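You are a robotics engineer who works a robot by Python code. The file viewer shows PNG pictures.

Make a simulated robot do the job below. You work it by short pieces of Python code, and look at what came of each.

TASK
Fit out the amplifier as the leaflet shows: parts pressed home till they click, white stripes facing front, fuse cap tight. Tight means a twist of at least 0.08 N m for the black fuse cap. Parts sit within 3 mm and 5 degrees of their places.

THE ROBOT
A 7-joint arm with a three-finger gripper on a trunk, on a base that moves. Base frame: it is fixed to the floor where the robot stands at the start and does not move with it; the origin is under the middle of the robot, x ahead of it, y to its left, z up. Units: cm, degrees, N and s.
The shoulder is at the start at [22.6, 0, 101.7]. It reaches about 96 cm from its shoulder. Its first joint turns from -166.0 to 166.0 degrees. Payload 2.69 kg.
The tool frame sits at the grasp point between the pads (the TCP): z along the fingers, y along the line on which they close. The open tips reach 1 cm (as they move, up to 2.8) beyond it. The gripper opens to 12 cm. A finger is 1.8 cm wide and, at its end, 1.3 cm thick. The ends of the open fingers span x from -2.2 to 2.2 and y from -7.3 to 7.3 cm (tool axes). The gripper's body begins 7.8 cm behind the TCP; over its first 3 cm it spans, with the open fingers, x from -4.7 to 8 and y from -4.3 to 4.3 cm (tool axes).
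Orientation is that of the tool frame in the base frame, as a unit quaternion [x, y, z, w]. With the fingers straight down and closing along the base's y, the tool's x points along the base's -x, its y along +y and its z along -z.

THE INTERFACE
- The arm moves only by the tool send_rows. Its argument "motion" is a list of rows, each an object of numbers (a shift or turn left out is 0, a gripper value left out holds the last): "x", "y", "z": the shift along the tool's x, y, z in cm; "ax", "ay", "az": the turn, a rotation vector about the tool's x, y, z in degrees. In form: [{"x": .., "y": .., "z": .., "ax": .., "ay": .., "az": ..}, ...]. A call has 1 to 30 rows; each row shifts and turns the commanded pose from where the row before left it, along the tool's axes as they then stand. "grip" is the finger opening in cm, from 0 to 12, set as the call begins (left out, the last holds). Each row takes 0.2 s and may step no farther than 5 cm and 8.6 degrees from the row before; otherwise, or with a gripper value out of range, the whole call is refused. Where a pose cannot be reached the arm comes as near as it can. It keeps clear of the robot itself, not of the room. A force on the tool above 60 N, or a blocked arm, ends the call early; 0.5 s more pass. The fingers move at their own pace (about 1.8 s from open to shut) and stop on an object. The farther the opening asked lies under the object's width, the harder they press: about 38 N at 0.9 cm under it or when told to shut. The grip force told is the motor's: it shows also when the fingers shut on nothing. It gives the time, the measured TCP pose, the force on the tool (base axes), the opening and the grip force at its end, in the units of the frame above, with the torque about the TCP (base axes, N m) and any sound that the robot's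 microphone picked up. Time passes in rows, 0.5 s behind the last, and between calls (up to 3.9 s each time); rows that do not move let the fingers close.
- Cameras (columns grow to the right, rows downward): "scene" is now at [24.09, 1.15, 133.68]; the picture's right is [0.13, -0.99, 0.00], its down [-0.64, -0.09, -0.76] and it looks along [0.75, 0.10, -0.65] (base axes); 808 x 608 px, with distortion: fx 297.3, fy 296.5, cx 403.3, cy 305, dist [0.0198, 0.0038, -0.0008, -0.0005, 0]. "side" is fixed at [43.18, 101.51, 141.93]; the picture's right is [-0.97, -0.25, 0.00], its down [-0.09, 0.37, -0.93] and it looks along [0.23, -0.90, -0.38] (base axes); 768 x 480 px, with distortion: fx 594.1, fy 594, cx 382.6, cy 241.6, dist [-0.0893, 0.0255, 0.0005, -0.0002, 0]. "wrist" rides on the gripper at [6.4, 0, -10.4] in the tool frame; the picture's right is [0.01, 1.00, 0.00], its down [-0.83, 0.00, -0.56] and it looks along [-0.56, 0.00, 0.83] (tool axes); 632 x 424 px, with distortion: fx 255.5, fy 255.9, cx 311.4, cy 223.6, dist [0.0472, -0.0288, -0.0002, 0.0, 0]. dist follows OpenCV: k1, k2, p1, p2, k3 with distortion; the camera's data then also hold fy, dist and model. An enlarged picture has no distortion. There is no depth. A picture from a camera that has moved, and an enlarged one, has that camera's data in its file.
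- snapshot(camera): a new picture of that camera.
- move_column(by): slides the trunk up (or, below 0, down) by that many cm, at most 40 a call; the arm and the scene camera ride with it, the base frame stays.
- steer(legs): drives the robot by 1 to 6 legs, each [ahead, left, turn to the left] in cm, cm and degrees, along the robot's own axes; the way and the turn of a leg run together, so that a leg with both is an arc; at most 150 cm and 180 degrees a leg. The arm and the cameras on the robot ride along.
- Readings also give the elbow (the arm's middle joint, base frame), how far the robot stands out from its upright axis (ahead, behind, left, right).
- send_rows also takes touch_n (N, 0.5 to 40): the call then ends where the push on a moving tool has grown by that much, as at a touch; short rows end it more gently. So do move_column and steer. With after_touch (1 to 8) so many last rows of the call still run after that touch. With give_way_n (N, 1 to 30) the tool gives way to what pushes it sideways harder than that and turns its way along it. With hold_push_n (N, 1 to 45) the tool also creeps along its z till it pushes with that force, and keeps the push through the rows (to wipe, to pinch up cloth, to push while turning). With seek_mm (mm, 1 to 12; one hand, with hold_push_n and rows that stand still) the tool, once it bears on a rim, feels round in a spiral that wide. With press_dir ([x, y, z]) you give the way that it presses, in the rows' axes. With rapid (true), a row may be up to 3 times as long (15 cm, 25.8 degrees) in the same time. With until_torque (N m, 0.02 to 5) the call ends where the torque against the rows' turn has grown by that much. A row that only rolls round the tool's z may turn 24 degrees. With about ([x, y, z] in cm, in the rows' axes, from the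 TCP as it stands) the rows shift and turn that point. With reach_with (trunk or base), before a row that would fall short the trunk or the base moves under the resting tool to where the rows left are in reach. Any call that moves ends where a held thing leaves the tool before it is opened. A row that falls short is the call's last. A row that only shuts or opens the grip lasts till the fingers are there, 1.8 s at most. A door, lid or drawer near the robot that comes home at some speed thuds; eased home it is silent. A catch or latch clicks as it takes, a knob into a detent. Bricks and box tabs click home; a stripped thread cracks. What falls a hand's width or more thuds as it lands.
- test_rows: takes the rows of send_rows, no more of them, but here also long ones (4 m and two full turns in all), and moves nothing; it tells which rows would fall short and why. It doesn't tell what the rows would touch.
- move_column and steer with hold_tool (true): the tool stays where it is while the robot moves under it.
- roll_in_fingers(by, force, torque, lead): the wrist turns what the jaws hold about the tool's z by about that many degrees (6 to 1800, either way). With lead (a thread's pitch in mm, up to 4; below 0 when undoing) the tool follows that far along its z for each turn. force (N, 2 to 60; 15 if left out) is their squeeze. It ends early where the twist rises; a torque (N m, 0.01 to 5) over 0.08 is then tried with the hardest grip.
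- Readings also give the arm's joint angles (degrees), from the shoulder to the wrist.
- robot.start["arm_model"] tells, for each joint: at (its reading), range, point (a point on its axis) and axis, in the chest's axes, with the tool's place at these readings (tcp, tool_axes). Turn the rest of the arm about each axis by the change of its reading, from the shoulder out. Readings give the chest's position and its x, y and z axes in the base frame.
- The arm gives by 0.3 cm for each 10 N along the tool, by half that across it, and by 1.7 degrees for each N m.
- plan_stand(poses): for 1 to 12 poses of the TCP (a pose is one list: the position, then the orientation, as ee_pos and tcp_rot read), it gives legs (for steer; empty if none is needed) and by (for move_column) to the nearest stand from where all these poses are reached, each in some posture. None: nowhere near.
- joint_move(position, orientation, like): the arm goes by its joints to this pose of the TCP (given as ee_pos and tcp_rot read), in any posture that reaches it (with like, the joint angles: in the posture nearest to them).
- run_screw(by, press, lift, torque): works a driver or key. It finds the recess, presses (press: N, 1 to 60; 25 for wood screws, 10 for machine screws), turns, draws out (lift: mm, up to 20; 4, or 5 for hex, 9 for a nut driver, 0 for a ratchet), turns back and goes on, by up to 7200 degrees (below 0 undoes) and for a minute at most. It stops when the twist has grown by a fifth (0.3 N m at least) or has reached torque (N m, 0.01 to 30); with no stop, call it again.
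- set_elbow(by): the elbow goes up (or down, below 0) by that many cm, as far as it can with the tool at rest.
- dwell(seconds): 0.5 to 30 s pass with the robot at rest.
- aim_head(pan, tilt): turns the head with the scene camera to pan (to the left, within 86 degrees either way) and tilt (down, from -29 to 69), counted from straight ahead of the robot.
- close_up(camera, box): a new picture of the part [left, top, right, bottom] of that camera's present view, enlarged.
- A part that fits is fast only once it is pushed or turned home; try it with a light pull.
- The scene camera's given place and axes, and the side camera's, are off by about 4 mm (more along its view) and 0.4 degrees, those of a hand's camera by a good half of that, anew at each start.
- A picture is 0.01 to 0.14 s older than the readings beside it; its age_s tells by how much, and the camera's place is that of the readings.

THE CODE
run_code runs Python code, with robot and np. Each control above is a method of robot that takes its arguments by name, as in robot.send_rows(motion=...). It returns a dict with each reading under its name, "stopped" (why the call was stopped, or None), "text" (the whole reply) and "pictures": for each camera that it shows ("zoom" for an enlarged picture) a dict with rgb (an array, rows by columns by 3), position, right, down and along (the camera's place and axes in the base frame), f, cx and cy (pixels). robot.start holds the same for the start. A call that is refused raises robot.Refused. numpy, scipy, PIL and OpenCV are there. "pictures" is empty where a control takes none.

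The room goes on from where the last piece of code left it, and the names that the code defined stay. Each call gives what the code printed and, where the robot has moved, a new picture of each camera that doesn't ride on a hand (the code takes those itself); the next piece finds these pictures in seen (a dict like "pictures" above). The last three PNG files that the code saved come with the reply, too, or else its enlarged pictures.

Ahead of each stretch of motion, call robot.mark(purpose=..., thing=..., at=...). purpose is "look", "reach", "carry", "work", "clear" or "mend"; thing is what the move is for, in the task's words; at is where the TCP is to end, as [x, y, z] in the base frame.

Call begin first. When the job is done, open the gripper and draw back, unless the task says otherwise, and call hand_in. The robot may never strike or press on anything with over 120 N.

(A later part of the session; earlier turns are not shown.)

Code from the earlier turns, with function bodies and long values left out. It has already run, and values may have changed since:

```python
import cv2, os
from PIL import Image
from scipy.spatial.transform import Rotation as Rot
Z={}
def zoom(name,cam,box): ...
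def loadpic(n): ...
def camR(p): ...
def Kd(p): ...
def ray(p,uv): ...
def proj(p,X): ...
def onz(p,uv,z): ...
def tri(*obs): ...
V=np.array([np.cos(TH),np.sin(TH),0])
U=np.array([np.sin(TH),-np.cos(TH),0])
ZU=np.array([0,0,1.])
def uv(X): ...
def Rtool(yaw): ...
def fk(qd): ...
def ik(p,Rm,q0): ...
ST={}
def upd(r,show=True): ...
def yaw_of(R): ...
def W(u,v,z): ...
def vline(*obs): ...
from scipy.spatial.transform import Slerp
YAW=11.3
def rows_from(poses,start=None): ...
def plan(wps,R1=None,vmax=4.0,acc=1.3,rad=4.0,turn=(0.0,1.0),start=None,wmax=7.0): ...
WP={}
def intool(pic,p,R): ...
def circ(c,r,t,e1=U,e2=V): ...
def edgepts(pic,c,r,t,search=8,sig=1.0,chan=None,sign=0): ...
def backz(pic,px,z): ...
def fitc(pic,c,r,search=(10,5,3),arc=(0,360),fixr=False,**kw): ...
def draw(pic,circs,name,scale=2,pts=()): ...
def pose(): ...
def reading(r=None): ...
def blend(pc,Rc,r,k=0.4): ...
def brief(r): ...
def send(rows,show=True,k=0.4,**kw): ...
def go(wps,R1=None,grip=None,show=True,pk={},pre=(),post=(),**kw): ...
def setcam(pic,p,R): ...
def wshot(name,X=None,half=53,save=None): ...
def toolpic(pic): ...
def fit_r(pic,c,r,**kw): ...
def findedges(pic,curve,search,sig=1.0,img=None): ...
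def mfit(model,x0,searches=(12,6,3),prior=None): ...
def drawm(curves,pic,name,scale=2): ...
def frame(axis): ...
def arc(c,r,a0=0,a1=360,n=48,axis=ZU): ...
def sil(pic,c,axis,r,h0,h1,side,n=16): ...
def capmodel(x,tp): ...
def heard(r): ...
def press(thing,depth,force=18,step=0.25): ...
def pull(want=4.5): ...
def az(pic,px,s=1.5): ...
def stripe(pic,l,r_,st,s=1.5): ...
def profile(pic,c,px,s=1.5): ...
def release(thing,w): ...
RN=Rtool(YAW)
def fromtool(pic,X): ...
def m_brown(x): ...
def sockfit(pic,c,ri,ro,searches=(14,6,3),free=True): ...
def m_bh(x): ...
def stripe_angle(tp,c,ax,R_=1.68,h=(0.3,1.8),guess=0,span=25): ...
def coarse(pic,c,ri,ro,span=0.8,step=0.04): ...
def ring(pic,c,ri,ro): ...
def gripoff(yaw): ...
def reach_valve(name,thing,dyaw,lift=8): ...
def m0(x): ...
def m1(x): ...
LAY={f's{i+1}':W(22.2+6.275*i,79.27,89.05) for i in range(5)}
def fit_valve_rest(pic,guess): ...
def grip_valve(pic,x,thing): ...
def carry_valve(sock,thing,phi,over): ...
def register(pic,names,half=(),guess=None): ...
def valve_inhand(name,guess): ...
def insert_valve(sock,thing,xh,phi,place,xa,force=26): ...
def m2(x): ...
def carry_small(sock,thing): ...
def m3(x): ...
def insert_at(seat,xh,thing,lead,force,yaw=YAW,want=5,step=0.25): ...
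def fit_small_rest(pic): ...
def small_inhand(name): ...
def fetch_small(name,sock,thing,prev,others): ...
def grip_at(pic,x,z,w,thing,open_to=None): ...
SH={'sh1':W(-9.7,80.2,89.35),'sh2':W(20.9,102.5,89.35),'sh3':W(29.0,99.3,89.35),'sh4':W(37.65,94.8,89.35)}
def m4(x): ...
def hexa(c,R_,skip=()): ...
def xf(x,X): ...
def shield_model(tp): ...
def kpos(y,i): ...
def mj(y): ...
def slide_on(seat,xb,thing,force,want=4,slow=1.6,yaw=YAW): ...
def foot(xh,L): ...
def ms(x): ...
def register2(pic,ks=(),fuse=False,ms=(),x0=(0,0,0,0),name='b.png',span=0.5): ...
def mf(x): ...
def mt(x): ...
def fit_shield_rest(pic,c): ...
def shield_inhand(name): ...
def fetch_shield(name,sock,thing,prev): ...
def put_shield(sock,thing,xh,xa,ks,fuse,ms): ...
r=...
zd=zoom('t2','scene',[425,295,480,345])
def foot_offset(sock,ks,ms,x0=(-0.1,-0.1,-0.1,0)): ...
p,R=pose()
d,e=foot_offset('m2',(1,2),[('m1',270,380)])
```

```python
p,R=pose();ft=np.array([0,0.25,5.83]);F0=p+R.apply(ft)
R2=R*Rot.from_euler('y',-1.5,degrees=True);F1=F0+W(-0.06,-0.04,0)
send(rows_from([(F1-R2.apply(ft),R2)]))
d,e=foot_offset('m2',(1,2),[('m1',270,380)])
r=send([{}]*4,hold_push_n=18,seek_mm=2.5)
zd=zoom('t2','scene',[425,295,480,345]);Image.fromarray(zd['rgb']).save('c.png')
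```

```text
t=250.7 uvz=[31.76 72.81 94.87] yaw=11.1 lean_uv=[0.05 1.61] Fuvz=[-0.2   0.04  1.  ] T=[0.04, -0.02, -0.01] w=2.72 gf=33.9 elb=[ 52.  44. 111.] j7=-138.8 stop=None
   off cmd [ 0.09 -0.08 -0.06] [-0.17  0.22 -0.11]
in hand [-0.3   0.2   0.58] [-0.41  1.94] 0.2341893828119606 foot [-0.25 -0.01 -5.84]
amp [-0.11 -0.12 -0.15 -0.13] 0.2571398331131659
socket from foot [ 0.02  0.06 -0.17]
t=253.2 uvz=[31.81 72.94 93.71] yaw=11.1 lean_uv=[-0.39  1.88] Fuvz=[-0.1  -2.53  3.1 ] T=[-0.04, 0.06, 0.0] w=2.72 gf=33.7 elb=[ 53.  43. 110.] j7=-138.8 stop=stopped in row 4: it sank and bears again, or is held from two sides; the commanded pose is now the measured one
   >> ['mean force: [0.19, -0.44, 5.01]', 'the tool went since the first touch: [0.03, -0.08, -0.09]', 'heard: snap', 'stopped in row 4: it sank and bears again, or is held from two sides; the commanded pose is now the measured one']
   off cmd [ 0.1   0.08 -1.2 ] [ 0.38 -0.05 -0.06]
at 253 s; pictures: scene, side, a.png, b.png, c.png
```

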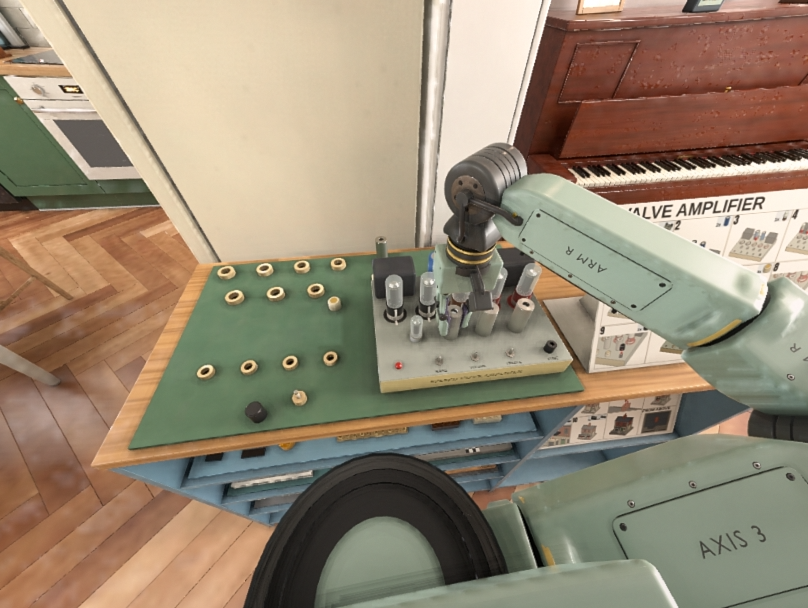

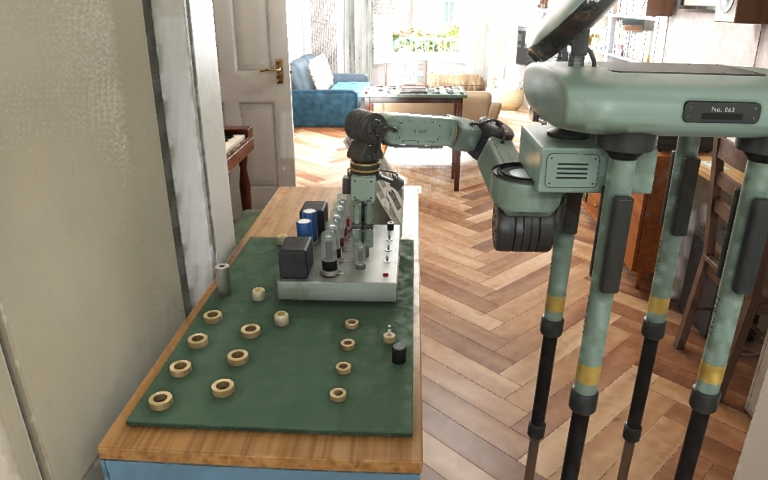

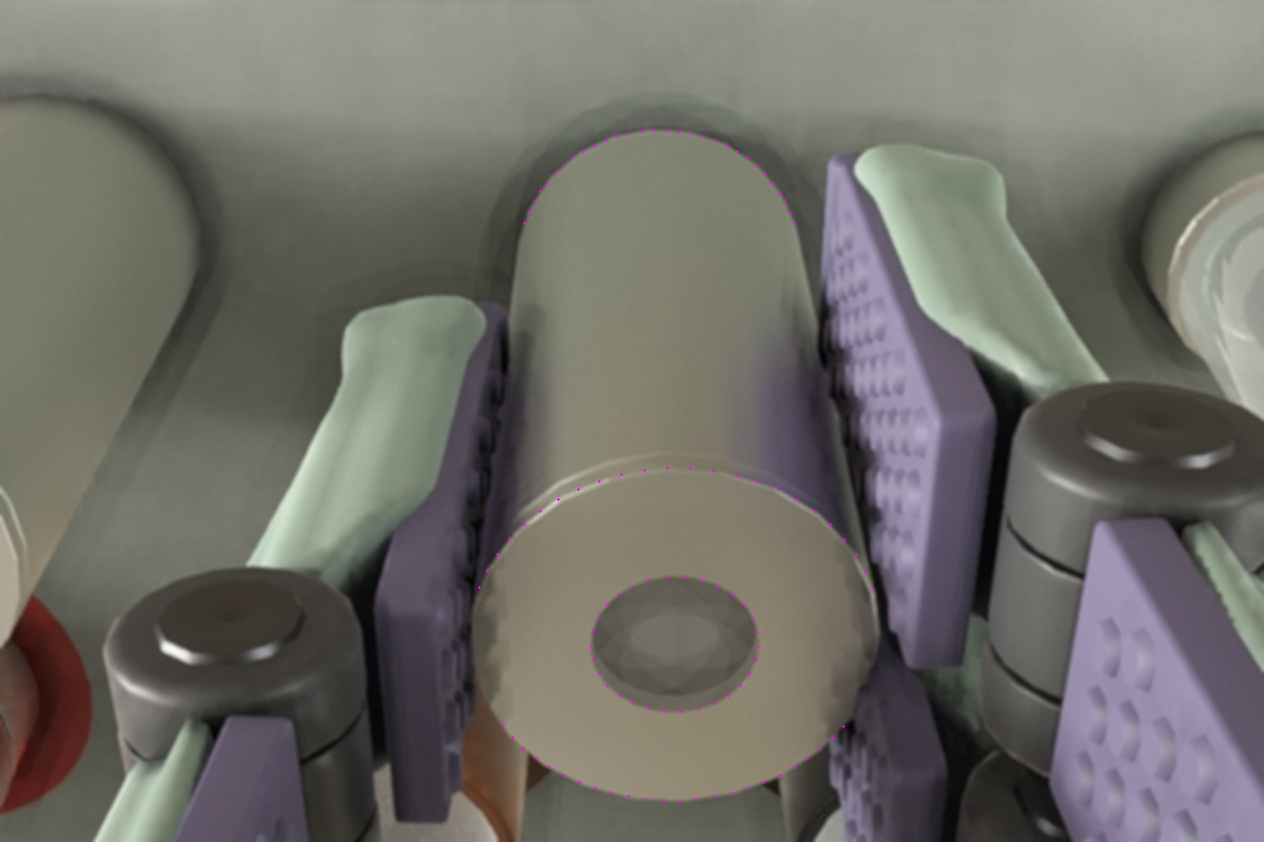

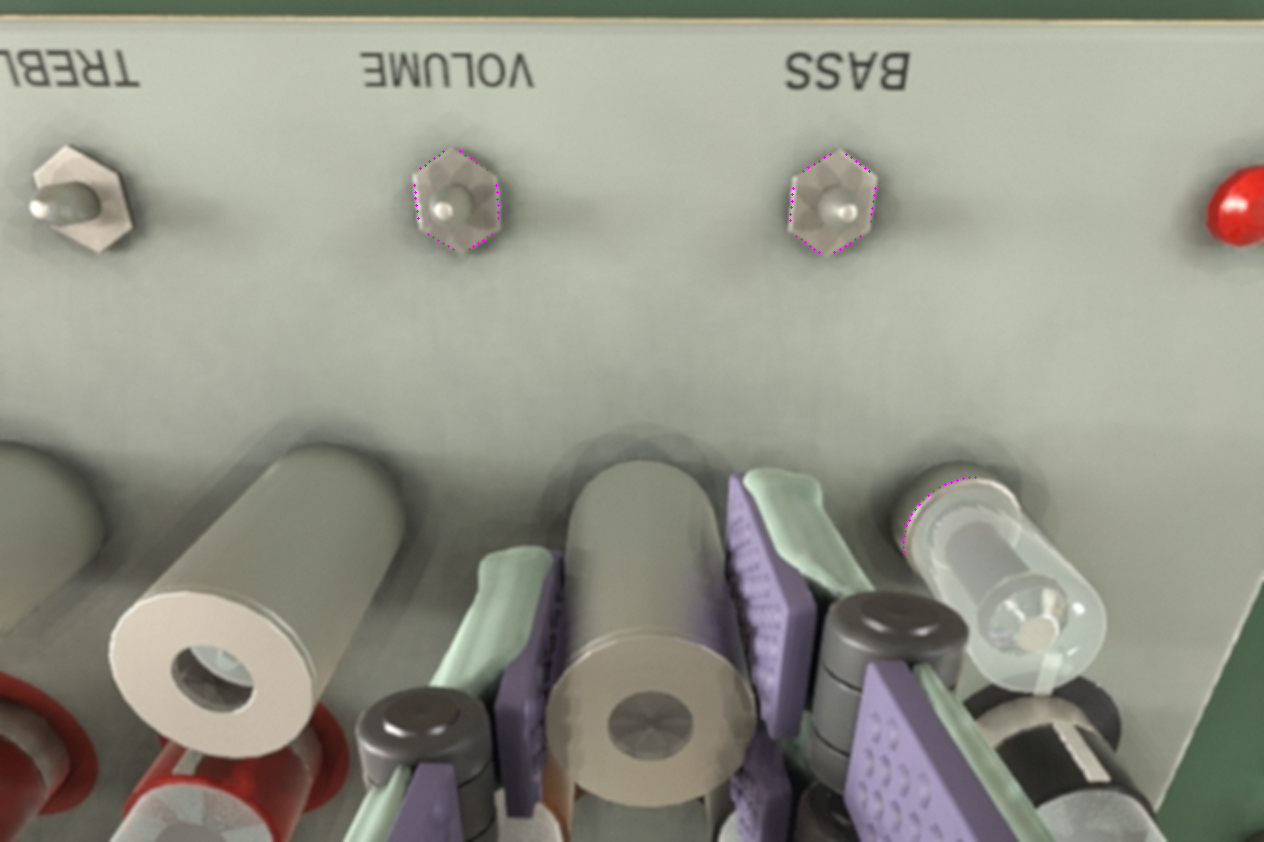

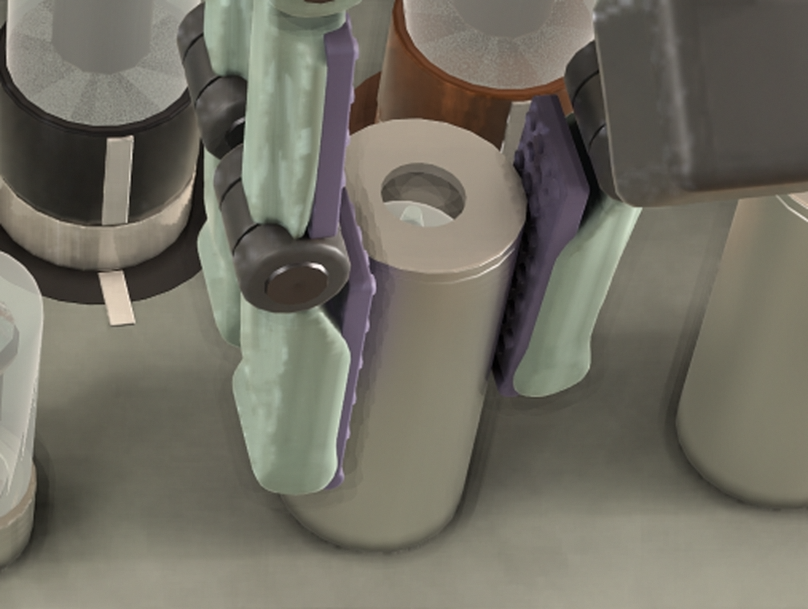

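```python
def pull(want=3.0,k=27):
    F=ST['contact_force'][2];z0=ST['ee_pos'][2]
    d=max((F+want)/k,0.04)
    r=send([dict(z=-d/2),dict(z=-d/2),{},{}])
    ok=r['mean force'][2]<-0.5*want and r['ee_pos'][2]-z0<0.12 and not any('pop' in h for h in heard(r))
    print('pull',r['mean force'][2],'rose',round(r['ee_pos'][2]-z0,2),'holds',ok);return ok
robot.mark(purpose='work',thing='third shield can',at=list(pose()[0]))
ok=pull(3.0)
```

```text
t=254.2 uvz=[31.75 72.92 93.92] yaw=11.1 lean_uv=[-0.49  2.01] Fuvz=[-1.02  0.51  0.  ] T=[-0.03, 0.0, -0.04] w=2.72 gf=34.0 elb=[ 53.  44. 110.] j7=-138.7 stop=None
   >> ['mean force: [-0.29, -0.04, -2.78]', 'heard: pop']
   off cmd [-0.06 -0.01 -0.02] [ 0.13 -0.1   0.  ]
pull -2.78 rose 0.21 holds False
at 254 s; pictures: scene, side
```

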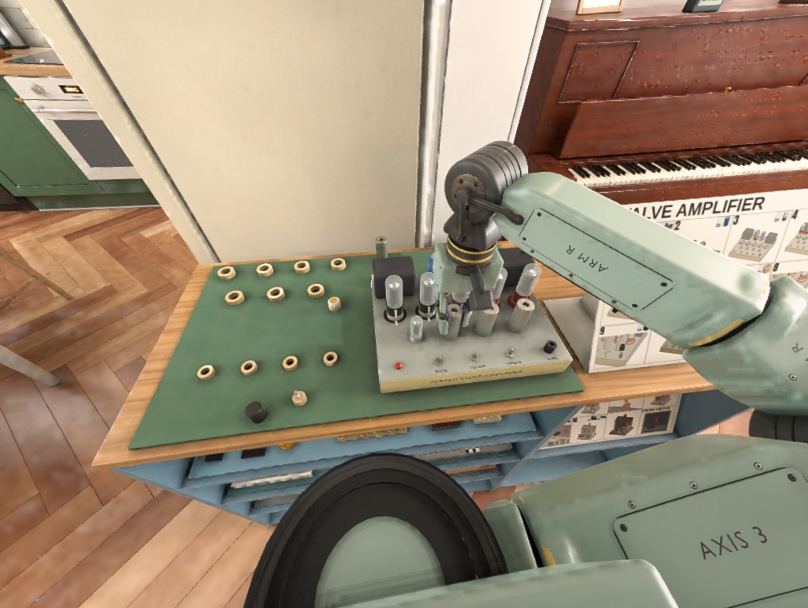

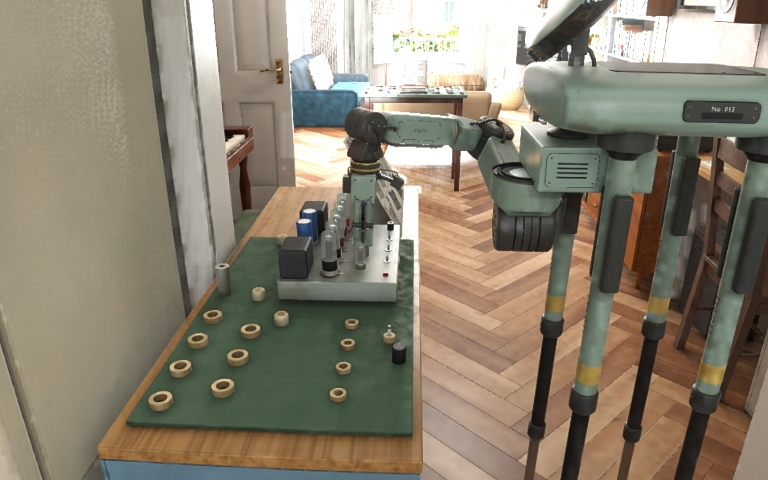

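```python
def pull(want=2.0,k=24):
    F=ST['contact_force'][2];z0=ST['ee_pos'][2]
    if 'now the measured one' in (ST['stopped'] or ''): F=0.0
    for i in range(3):
        d=np.clip((F+want)/k,0.02,0.6)
        r=send([dict(z=-d),{},{},{}]);F=r['mean force'][2]
        if F<-0.65*want or any('pop' in h for h in heard(r)) or r['ee_pos'][2]-z0>0.12: break
    ok=F<-0.65*want and r['ee_pos'][2]-z0<0.12 and not any('pop' in h for h in heard(r))
    print('pull',F,'rose',round(r['ee_pos'][2]-z0,2),'holds',ok);return ok
robot.mark(purpose='mend',thing='third shield can',at=list(pose()[0]-[0,0,0.2]))
r=send([dict(z=0.2)]*7,touch_n=14)
if heard(r): ok=pull(1.8,k=30)
zd=zoom('t2','scene',[425,295,480,345]);Image.fromarray(zd['rgb']).save('c.png')
```

```text
t=255.8 uvz=[31.7  72.8  93.79] yaw=11.0 lean_uv=[-0.5   1.89] Fuvz=[-0.63 -0.08 -0.3 ] T=[0.01, 0.02, 0.01] w=2.68 gf=33.9 elb=[ 53.  44. 110.] j7=-138.6 stop=stopped in row 5: the force on the tool changed by as much as was asked; the commanded pose now lies on the row's line, as far along as the tool got
   >> ['heard: snap', "stopped in row 5: the force on the tool changed by as much as was asked; the commanded pose now lies on the row's line, as far along as the tool got"]
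   off cmd [-0.08 -0.18  1.26] [ 0.07  0.05 -0.11]
t=256.6 uvz=[31.7  72.79 93.79] yaw=11.1 lean_uv=[-0.38  2.  ] Fuvz=[-0.02 -0.61 -0.1 ] T=[-0.01, -0.02, -0.02] w=2.68 gf=33.6 elb=[ 53.  44. 110.] j7=-138.6 stop=None
   >> ['mean force: [-0.08, 0.24, 0.2]']
   off cmd [-0.   -0.01 -0.05] [-0.1  -0.13  0.11]
t=257.5 uvz=[31.7  72.8  93.79] yaw=11.0 lean_uv=[-0.37  2.  ] Fuvz=[-0.45  0.29 -2.6 ] T=[-0.01, -0.03, -0.04] w=2.68 gf=33.7 elb=[ 53.  44. 110.] j7=-138.6 stop=None
   >> ['mean force: [-0.29, -0.07, -2.98]']
   off cmd [-0.    0.01 -0.1 ] [-0.06 -0.07 -0.05]
pull -2.98 rose 0.0 holds True
at 258 s; pictures: scene, side, c.png
```

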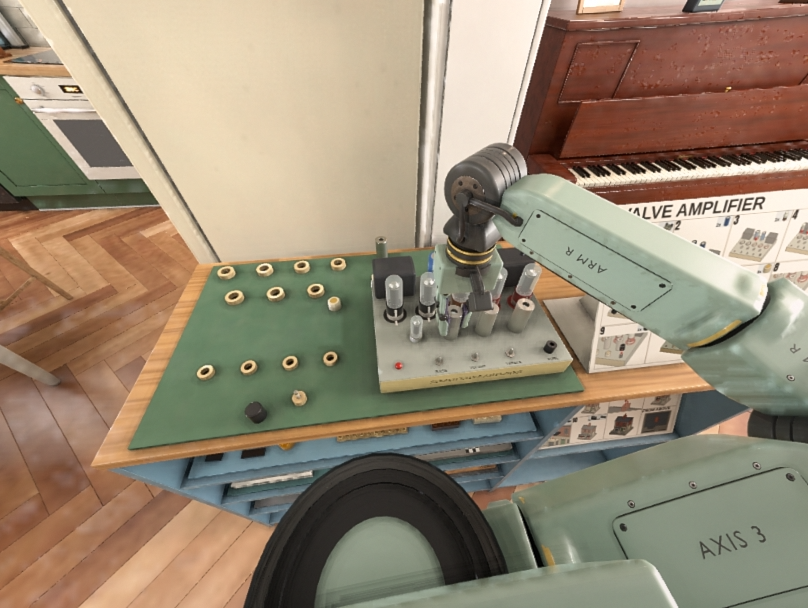

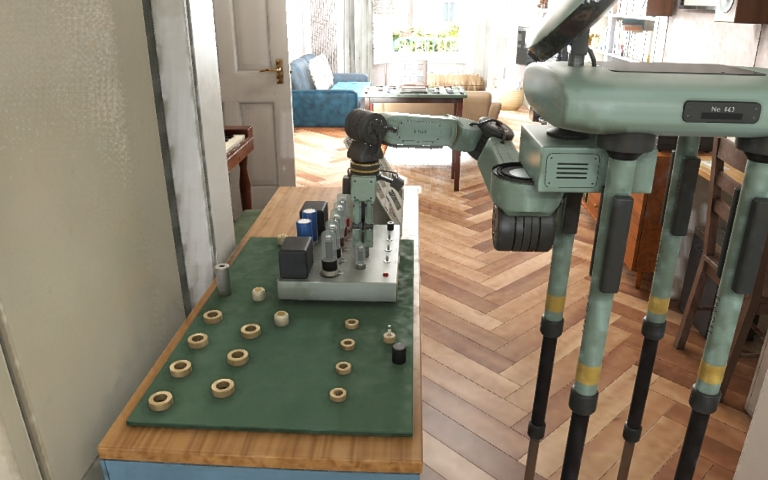

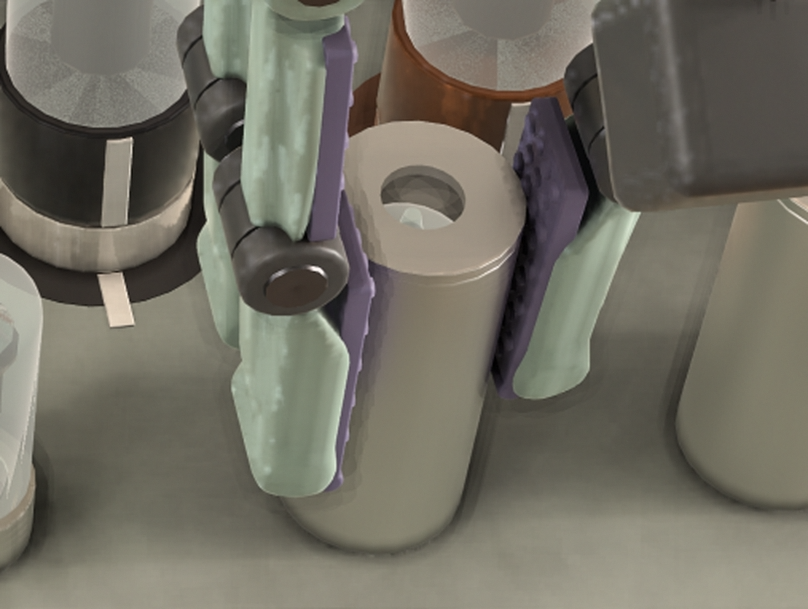

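```python
def fetch_shield(name,sock,thing,prev):
    release(prev,4.1)
    p=pose()[0];T=SH[name]+gripoff(YAW);T[2]=94.4
    robot.mark(purpose='reach',thing=thing,at=list(T))
    go([np.r_[p[:2],103.5],np.r_[T[:2],103],T],Rtool(YAW),pk=dict(rad=[2.5,5],turn=(0.15,0.8)))
    z=wshot(name+'_h',SH[name]-[0,0,2],half=70)
    x,e=fit_shield_rest(z,SH[name]);assert e<0.5
    grip_at(z,[x[0],x[1]+0.1],x[2]-0.8,1.7,thing)
    p=pose()[0];T=LAY[sock]+gripoff(YAW)-0.15*V-0.15*U;T[2]=101.4
    robot.mark(purpose='carry',thing=thing,at=list(T))
    go([np.r_[p[:2],106.2],np.r_[T[:2],106.2],T],Rtool(YAW),pk=dict(rad=[6,2.8]))
    return shield_inhand(name+'_hand')
def put_shield(sock,thing,xh,xa,ks,fuse,ms):
    fb=foot(xh,6.42);c=xf(xa,LAY[sock]);T=c-W(*fb)+[0,0,0.55]
    robot.mark(purpose='work',thing=thing,at=list(T-[0,0,1.5]))
    p,R=pose();sl=Slerp([0,1],Rot.concatenate([R,Rtool(YAW)]));n=int(np.ceil((p[2]-T[2])/0.5))
    ps=[(np.r_[p[:2]+(T-p)[:2]*min((i+1)/2,1),p[2]+(T[2]-p[2])*(i+1)/n],sl(min((i+1)/2,1))) for i in range(n)]
    r=send(rows_from(ps),touch_n=5)
    if r['stopped']: return False
    xh2,e=shield_inhand('t5');fb=foot(xh2,6.42)
    sv=wshot('t6',LAY[sock]-2.3*V+2*U,half=200);xa2,e2=register2(sv,ks,fuse,ms,x0=xa,span=0.3)
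    p,R=pose();d=xf(xa2,LAY[sock])-0.05*V-(p+(R*RN.inv()).apply(W(*fb)));print('socket from foot',uv(d))
    if max(e,e2)>0.55 or np.linalg.norm(d[:2])>0.35: return False
    if np.linalg.norm(d[:2])>0.06: send(rows_from([(p+np.r_[d[:2],-0.25],R)]))
    r=send([{}]*4,hold_push_n=16,seek_mm=2.5)
    return bool(heard(r)) and pull(2.0,k=18)
xh,e=fetch_shield('sh2','m1','fourth shield can','third shield can');assert e<0.5
sv=wshot('sv13',LAY['m1']-2.5*V+3*U,half=160)
xa,e=register2(sv,(1,2),False,[('m1',180,360)]);assert e<0.5
ok=put_shield('m1','fourth shield can',xh,xa,(1,2),False,[])
zd=zoom('t2','scene',[380,280,470,360]);Image.fromarray(zd['rgb']).save('c.png')
```

```text
t=258.3 uvz=[31.78 72.86 93.81] yaw=11.0 lean_uv=[-0.37  2.  ] Fuvz=[-0.02  0.41  0.  ] T=[0.01, -0.02, 0.0] w=4.08 gf=0.1 elb=[ 53.  43. 110.] j7=-138.6 stop=None
   >> ['mean force: [-0.14, -0.09, -1.06]']
   off cmd [ 0.08  0.07 -0.04] [-0.04 -0.04 -0.03]
t=261.7 uvz=[ 21.24 102.44  94.37] yaw=11.1 lean_uv=[0.13 0.1 ] Fuvz=[ 0.18 -0.65 -0.5 ] T=[0.02, 0.03, 0.0] w=4.08 gf=0.1 elb=[ 36.  70. 112.] j7=-149.5 stop=None
   off cmd [-0.05  0.19 -0.03] [-0.1  -0.13 -0.16]
can [-0.39  0.03 89.38] 0.25527002924538494
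t=263.2 uvz=[ 21.29 102.45  88.64] yaw=11.1 lean_uv=[0.13 0.1 ] Fuvz=[0.27 0.86 0.  ] T=[-0.01, -0.04, -0.01] w=4.08 gf=0.2 elb=[ 37.  70. 109.] j7=-147.9 stop=None
   off cmd [0.12 0.09 0.06] [-0.1  -0.13 -0.1 ]
t=264.1 uvz=[ 21.3  102.45  88.62] yaw=11.1 lean_uv=[0.13 0.1 ] Fuvz=[-0.1   0.53 -0.4 ] T=[0.03, 0.0, -0.04] w=2.72 gf=35.3 elb=[ 37.  70. 109.] j7=-147.9 stop=None
   >> ['mean force: [-0.02, -0.05, -0.04]']
   off cmd [0.08 0.05 0.02] [-0.06 -0.08 -0.06]
t=267.8 uvz=[ 25.45  73.04 101.31] yaw=11.1 lean_uv=[-0.35 -0.08] Fuvz=[ 0.59 -0.12 -0.1 ] T=[-0.03, 0.04, 0.0] w=2.72 gf=35.2 elb=[ 50.  49. 115.] j7=-130.2 stop=None
   off cmd [-0.02  0.   -0.09] [ 0.33  0.15 -0.16]
in hand [-0.32 -0.01  0.74] [0.07 0.06] 0.25451405266269617 foot [-0.32 -0.02 -5.68]
amp [-0.22 -0.14 -0.06  0.09] 0.24743684110364017
t=270.8 uvz=[25.58 72.8  95.33] yaw=11.7 lean_uv=[-0.24 -0.09] Fuvz=[ 0.24 -0.35 -0.6 ] T=[0.01, -0.02, 0.02] w=2.72 gf=35.0 elb=[ 51.  48. 113.] j7=-129.5 stop=None
   off cmd [ 0.14 -0.25  0.1 ] [0.22 0.14 0.41]
in hand [-0.32 -0.01  0.74] [0.13 0.22] 0.23701337510466947 foot [-0.33 -0.03 -5.68]
amp [-0.24 -0.19 -0.26 -0.23] 0.23643941076040614
socket from foot [-0.09  0.08 -0.8 ]
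t=271.4 uvz=[25.55 73.14 95.21] yaw=11.7 lean_uv=[-0.25 -0.21] Fuvz=[ 0.29 -0.57  0.  ] T=[0.01, 0.02, 0.02] w=2.72 gf=34.6 elb=[ 51.  48. 113.] j7=-129.3 stop=None
   off cmd [0.14 0.11 0.19] [0.12 0.2  0.24]
t=274.2 uvz=[25.4  73.19 93.6 ] yaw=11.7 lean_uv=[0.12 0.1 ] Fuvz=[ 0.18 -2.69  2.5 ] T=[0.01, 0.06, 0.01] w=2.72 gf=34.6 elb=[ 52.  48. 112.] j7=-128.6 stop=stopped in row 4: it sank and bears again, or is held from two sides; the commanded pose is now the measured one
   >> ['mean force: [-0.01, 0.3, 4.93]', 'the tool went since the first touch: [-0.04, 0.07, -0.09]', 'heard: snap', 'stopped in row 4: it sank and bears again, or is held from two sides; the commanded pose is now the measured one']
   off cmd [-0.06  0.12 -1.49] [-0.24 -0.26  0.15]
t=275.1 uvz=[25.4  73.19 93.6 ] yaw=11.7 lean_uv=[0.12 0.1 ] Fuvz=[-0.67 -2.82  0.4 ] T=[-0.01, 0.04, 0.0] w=2.72 gf=34.6 elb=[ 52.  48. 112.] j7=-128.7 stop=None
   >> ['mean force: [-3.14, -0.05, -0.02]']
   off cmd [ 0.    0.   -0.11] [-0.  0. -0.]
t=276.0 uvz=[25.4  73.19 93.6 ] yaw=11.7 lean_uv=[0.24 0.09] Fuvz=[-0.8  -1.98 -1.2 ] T=[-0.01, 0.07, 0.03] w=2.72 gf=34.9 elb=[ 52.  48. 112.] j7=-128.7 stop=None
   >> ['mean force: [-2.58, -0.51, -2.26]']
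   off cmd [ 0.    0.   -0.18] [-0.11 -0.01 -0.  ]
pull -2.26 rose 0.0 holds True
at 276 s; pictures: scene, side, a.png, b.png, c.png
```

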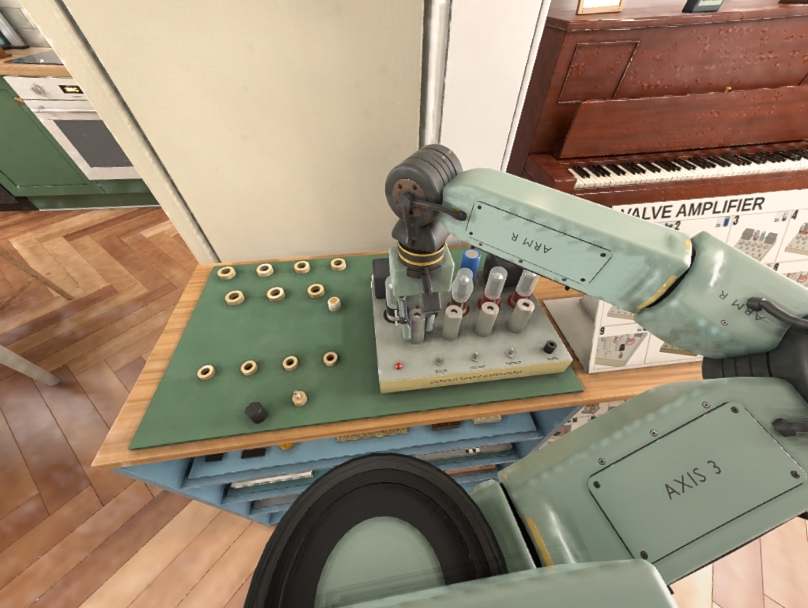

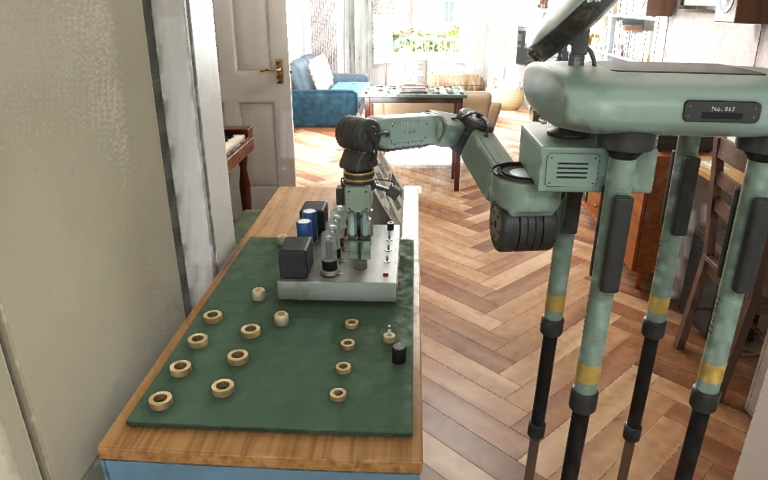

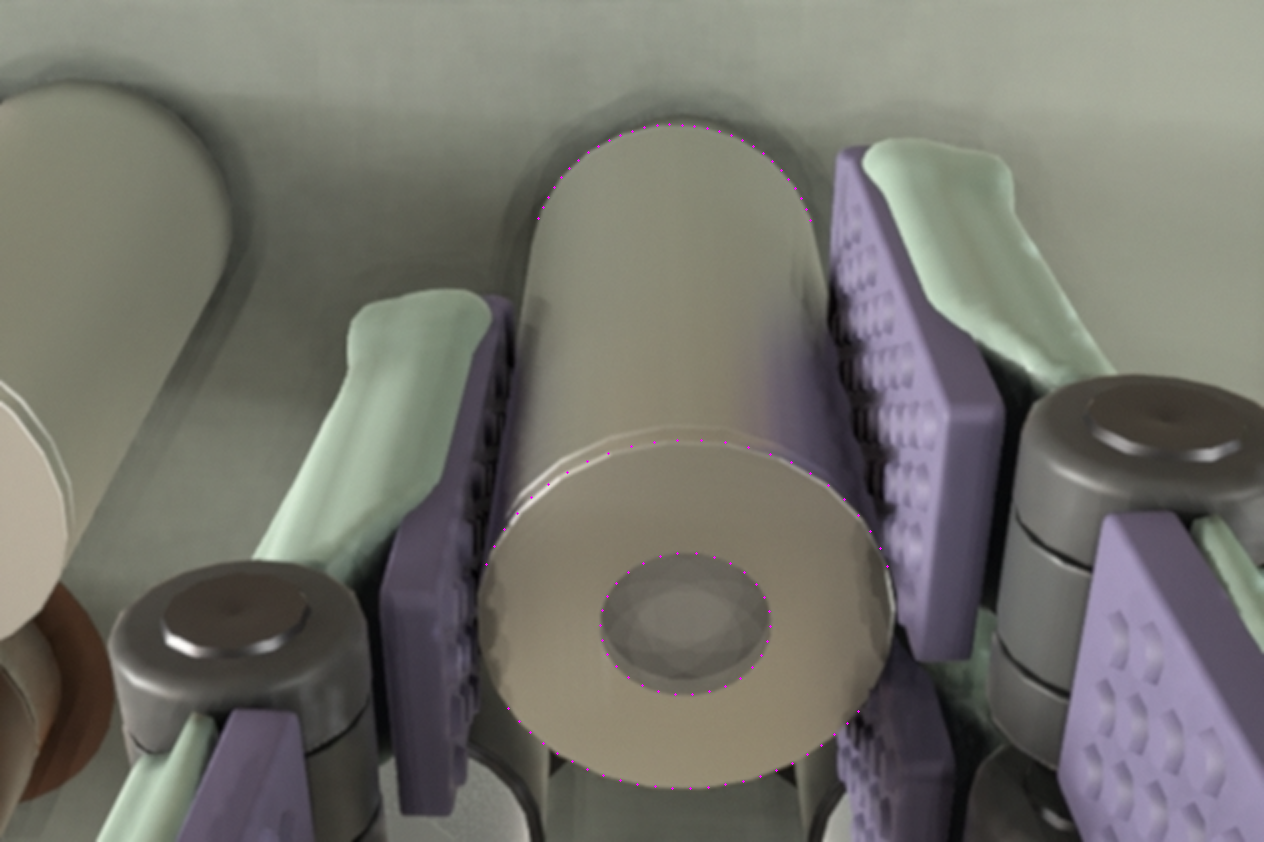

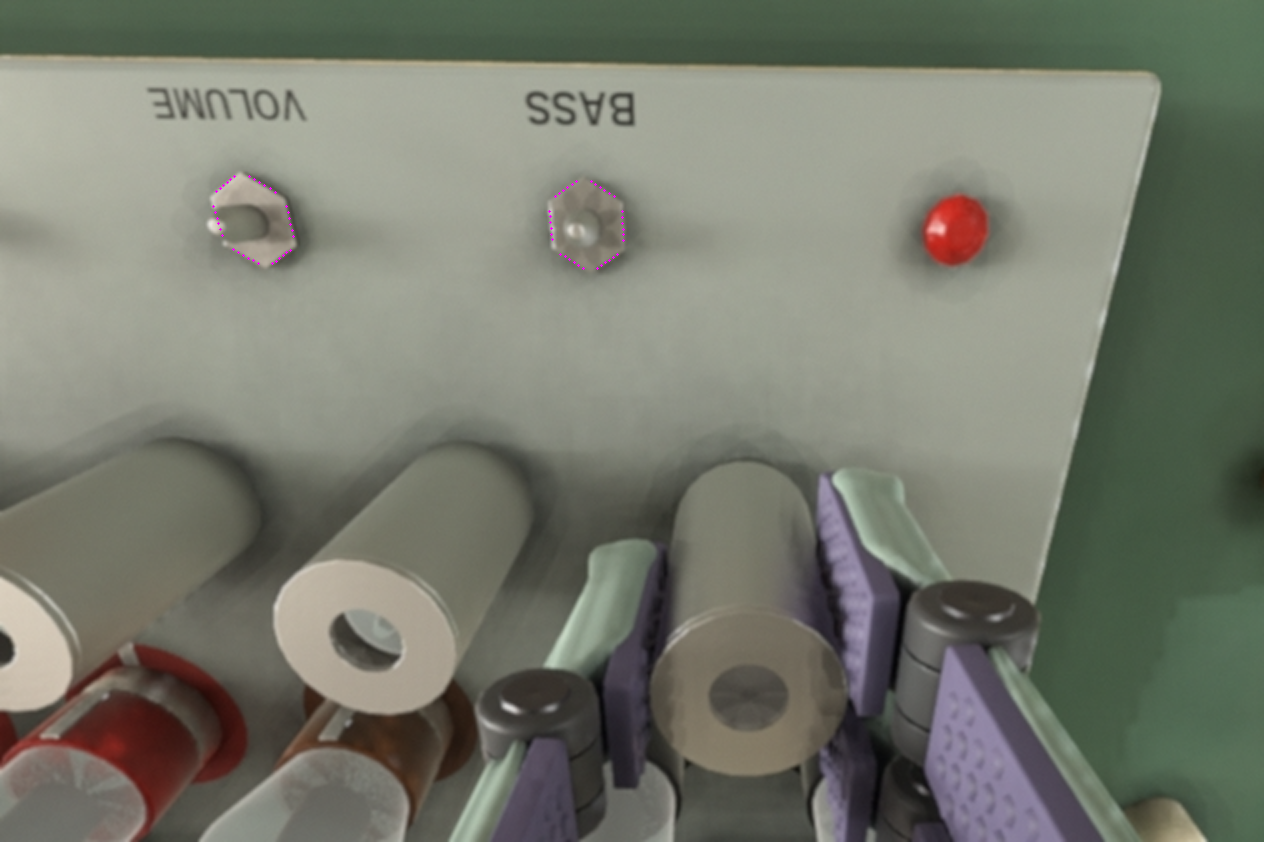

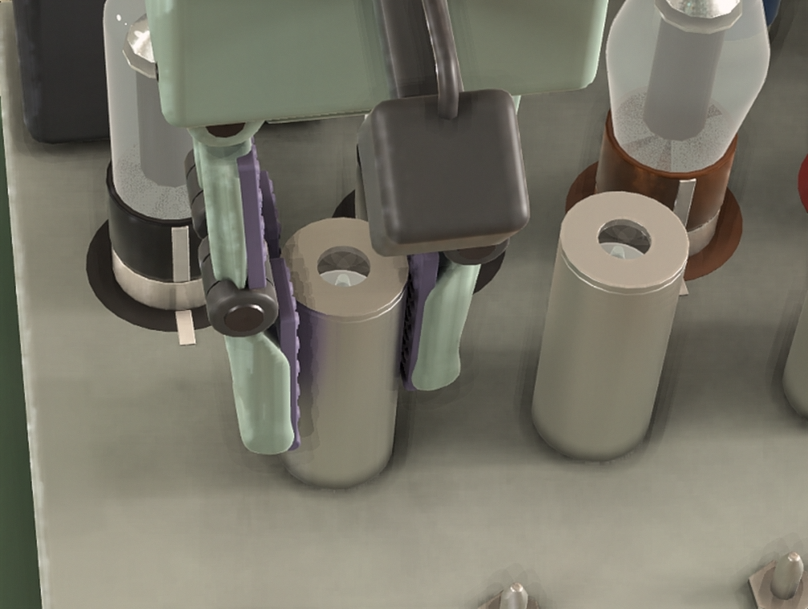

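```python
s1p=WP['survey1']
for k,px in {'kn2':(686,259),'kn3':(298,268),'kn1':(873,164)}.items(): print(k,uv(onz(s1p,np.array(px)/1.5,84.86)))
for k,px in {'Ltop back left':(828,237),'Ltop back right':(657,236),'Ltop front left':(877,113),'Rtop back right':(180,232),'Rtop back left':(333,232),'Rtop front right':(137,102)}.items(): print(k,uv(onz(s1p,np.array(px)/1.5,94.1)))
print('trafo corner',uv(tri((s1p,np.array((877,113))/1.5),(Z['amp_side'],(240,246)))[0]),uv(tri((s1p,np.array((828,237))/1.5),(Z['amp_side'],(118,243)))[0]))
sd=zoom('hand_sd','side',[325,170,425,250]);Image.fromarray(sd['rgb']).save('a.png')
p,R=pose();print(uv(p))
im=sd['rgb'].copy()
for x_ in (-4.7,-2.4,0,2.4,4.7,6.4,8):
    for z_ in (-7.8,-9.3,-10.8):
        a=proj(sd,p+R.apply([x_,1.5,z_]))[0];cv2.circle(im,tuple(int(v) for v in a),2,(255,0,255),-1)
a=proj(sd,p+R.apply([1.3,2.6,2.8]))[0];cv2.circle(im,tuple(int(v) for v in a),2,(255,0,255),-1)
Image.fromarray(cv2.resize(im,None,fx=1.5,fy=1.5,interpolation=cv2.INTER_CUBIC)).save('a.png')
```

```text
kn2 [19.64 94.19 84.86]
kn3 [49.71 95.13 84.86]
kn1 [ 9.26 87.35 84.86]
Ltop back left [18.56 89.19 94.1 ]
Ltop back right [27.   89.16 94.1 ]
Ltop front left [19.15 83.74 94.1 ]
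Rtop back right [50.69 89.15 94.1 ]
Rtop back left [43.17 89.05 94.1 ]
Rtop front right [50.26 83.63 94.1 ]
trafo corner [19.14 83.71 94.07] [18.67 89.24 94.25]
[25.4  73.19 93.71]
at 276 s; pictures: a.png
```

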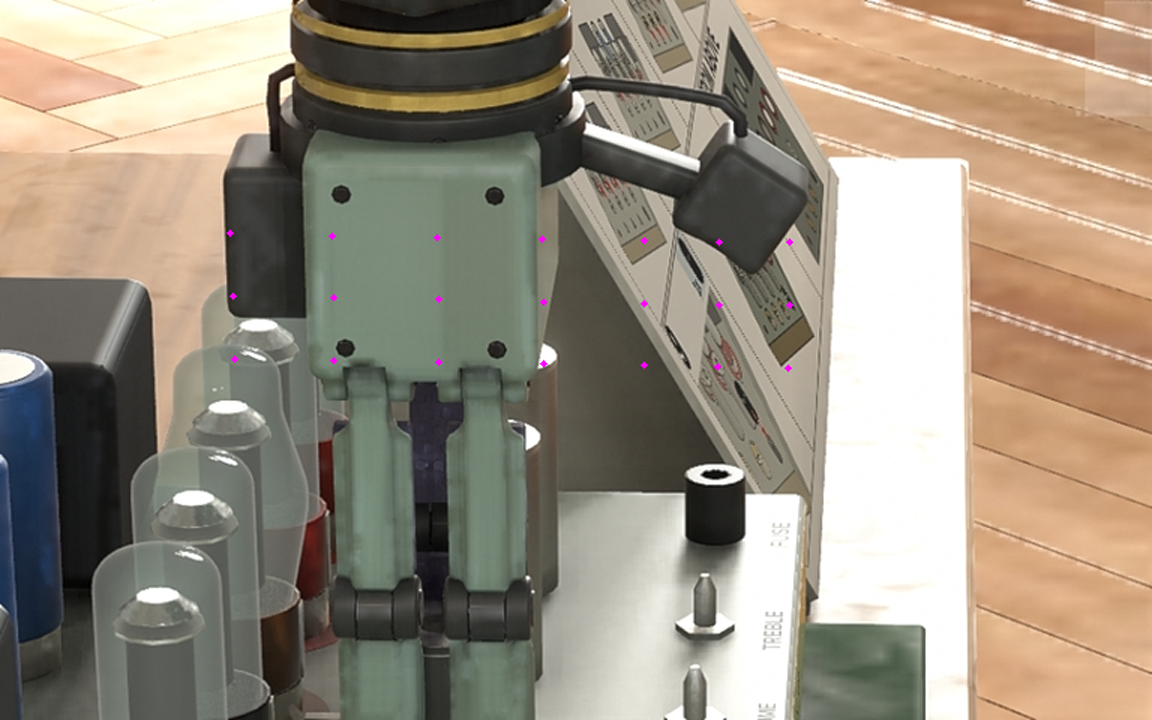

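```python
KN={'kn1':W(9.3,87.4,84.86),'kn2':W(19.55,94.25,84.86),'kn3':W(49.75,95.2,84.86)}
release('fourth shield can',4.0)
p=pose()[0];T=KN['kn1']+gripoff(YAW);T[2]=90.5
robot.mark(purpose='reach',thing='knob',at=list(T))
go([np.r_[p[:2],99.5],W(13,73.3,99),np.r_[T[:2],95],T],Rtool(YAW),pk=dict(rad=[2,5,3.5]))
z=wshot('kn1_h',KN['kn1']-[0,0,1],half=60,save='a.png')
zd=zoom('t','side',[250,270,320,335]);Image.fromarray(zd['rgb']).save('b.png')
zd=zoom('t','scene',[375,270,560,400]);Image.fromarray(zd['rgb']).save('c.png')
```

```text
t=276.8 uvz=[25.46 73.09 93.82] yaw=11.7 lean_uv=[0.24 0.09] Fuvz=[0.31 1.06 0.  ] T=[-0.02, -0.01, -0.01] w=4.01 gf=0.0 elb=[ 51.  49. 112.] j7=-128.8 stop=None
   >> ['mean force: [-0.65, -0.02, -0.35]']
   off cmd [ 0.06 -0.1   0.11] [-0.07 -0.01 -0.  ]
t=279.7 uvz=[ 9.57 87.43 90.44] yaw=11.3 lean_uv=[0.01 0.11] Fuvz=[ 0.08  0.39 -0.3 ] T=[0.0, 0.0, -0.03] w=4.01 gf=0.1 elb=[ 40.  67. 113.] j7=-118.6 stop=None
   off cmd [-0.02  0.03 -0.06] [ 0.01 -0.11 -0.05]
at 280 s; pictures: scene, side, a.png, b.png, c.png
```

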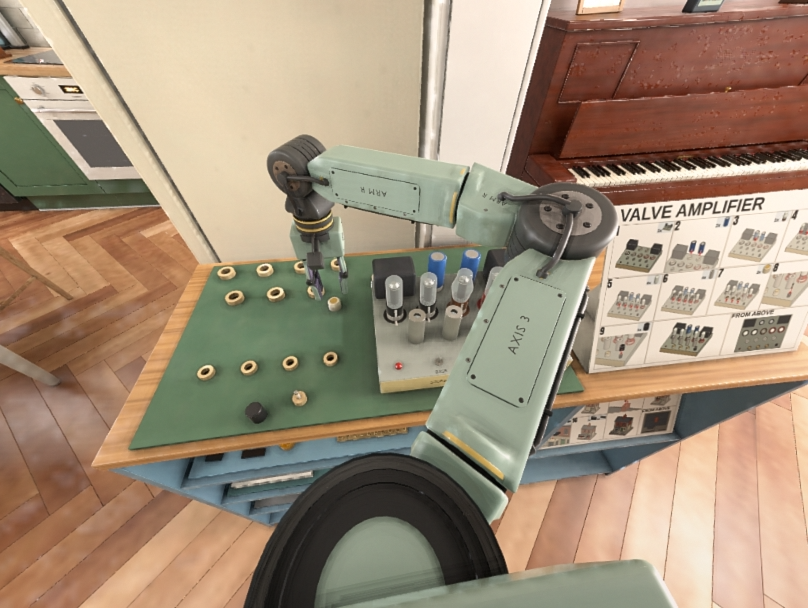

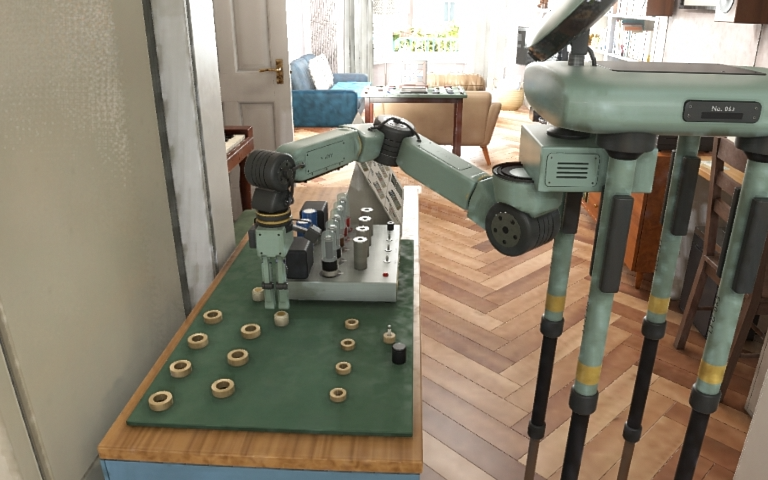

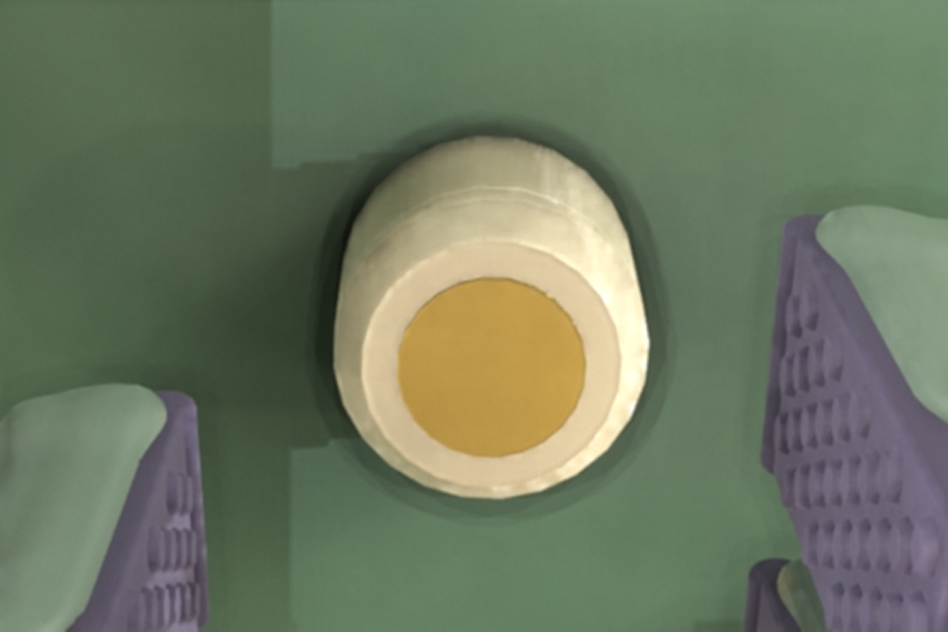

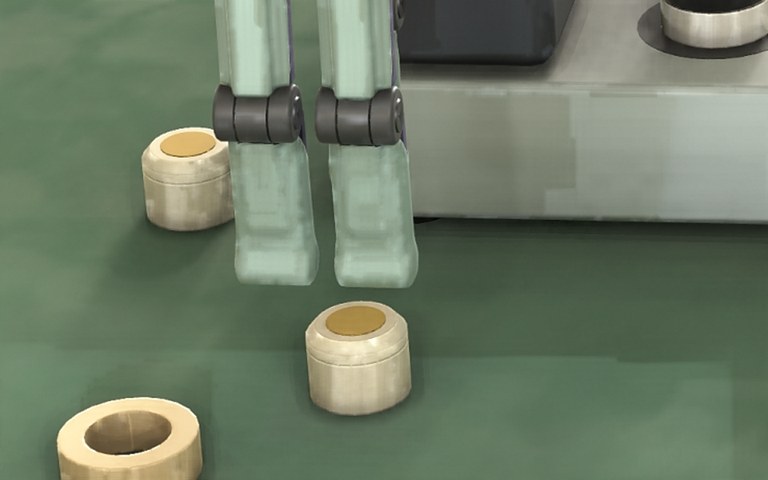

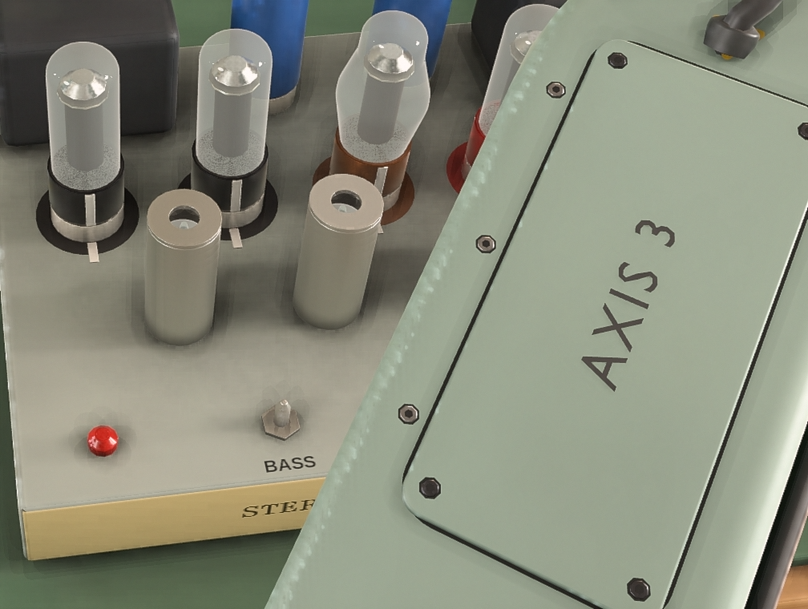

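```python
def gold(pic,z0,r0):
    im=pic['rgb'].astype(float);mask=((im[...,0]-im[...,2])>75)&((im[...,0]-im[...,1])>15)&((im[...,1]-im[...,2])>45)
    n,lab,st,ce=cv2.connectedComponentsWithStats(cv2.erode(mask.astype(np.uint8),np.ones((7,7))));i=1+st[1:,4].argmax()
    return uv(onz(pic,ce[i],z0))
tp=toolpic(z);h0=z['tcp'][2];c0=gold(tp,84.86-h0,0.77)
def m5(x):
    c=W(x[0],x[1],84.86-h0);return [(tp,arc(c,x[2],n=48)),(tp,arc(c-[0,0,x[4]],x[3],205,335,30)),(tp,sil(tp,c,ZU,x[3],-1.6,-0.7,1,8)),(tp,sil(tp,c,ZU,x[3],-1.6,-0.7,-1,8))]
x,e=mfit(m5,[c0[0],c0[1],0.77,1.33,1.9],searches=(8,4,3));print(x,e,uv(fromtool(z,W(x[0],x[1],0))));drawm(m5(x),tp,'c.png');xk0=x
assert e<0.5
grip_at(z,[x[0],x[1]+0.1],86.08,1.6,'knob')
p=pose()[0];T=LAY['k1']+gripoff(YAW)-0.12*V-0.15*U;T[2]=97.3
robot.mark(purpose='carry',thing='knob',at=list(T))
go([np.r_[p[:2],94],W(12,68,97),T],Rtool(YAW),pk=dict(rad=[5,7]))
zh=wshot('kn1_hand',pose()[0]+[0,0,-3],half=70,save='a.png')
sv=wshot('sv14',LAY['k1']+2*U,half=150,save='b.png')
```

```text
[-0.39  0.04  0.79  1.34  2.04] 0.2431475289535653 [ 9.19 87.46 90.48]
t=280.9 uvz=[ 9.59 87.35 85.87] yaw=11.3 lean_uv=[0.01 0.11] Fuvz=[-0.16  0.24 -0.1 ] T=[0.02, 0.02, -0.04] w=4.01 gf=0.1 elb=[ 40.  67. 111.] j7=-117.7 stop=None
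   off cmd [ 0.12 -0.1  -0.21] [ 0.01 -0.11 -0.03]
t=281.9 uvz=[ 9.58 87.37 85.89] yaw=11.3 lean_uv=[0.01 0.11] Fuvz=[0.35 0.24 0.5 ] T=[-0.02, -0.01, 0.0] w=2.6 gf=33.0 elb=[ 40.  67. 111.] j7=-117.6 stop=None
   >> ['mean force: [0.03, -0.08, -0.14]']
   off cmd [ 0.06 -0.05 -0.11] [ 0.01 -0.07 -0.02]
t=285.2 uvz=[28.74 67.78 97.53] yaw=11.3 lean_uv=[-0.15 -0.33] Fuvz=[ 0.14  0.69 -0.6 ] T=[-0.02, 0.02, -0.01] w=2.6 gf=32.7 elb=[ 52.  42. 113.] j7=-133.6 stop=None
   off cmd [0.13 0.19 0.23] [ 0.08  0.35 -0.05]
at 285 s; pictures: scene, side, c.png, a.png, b.png
```

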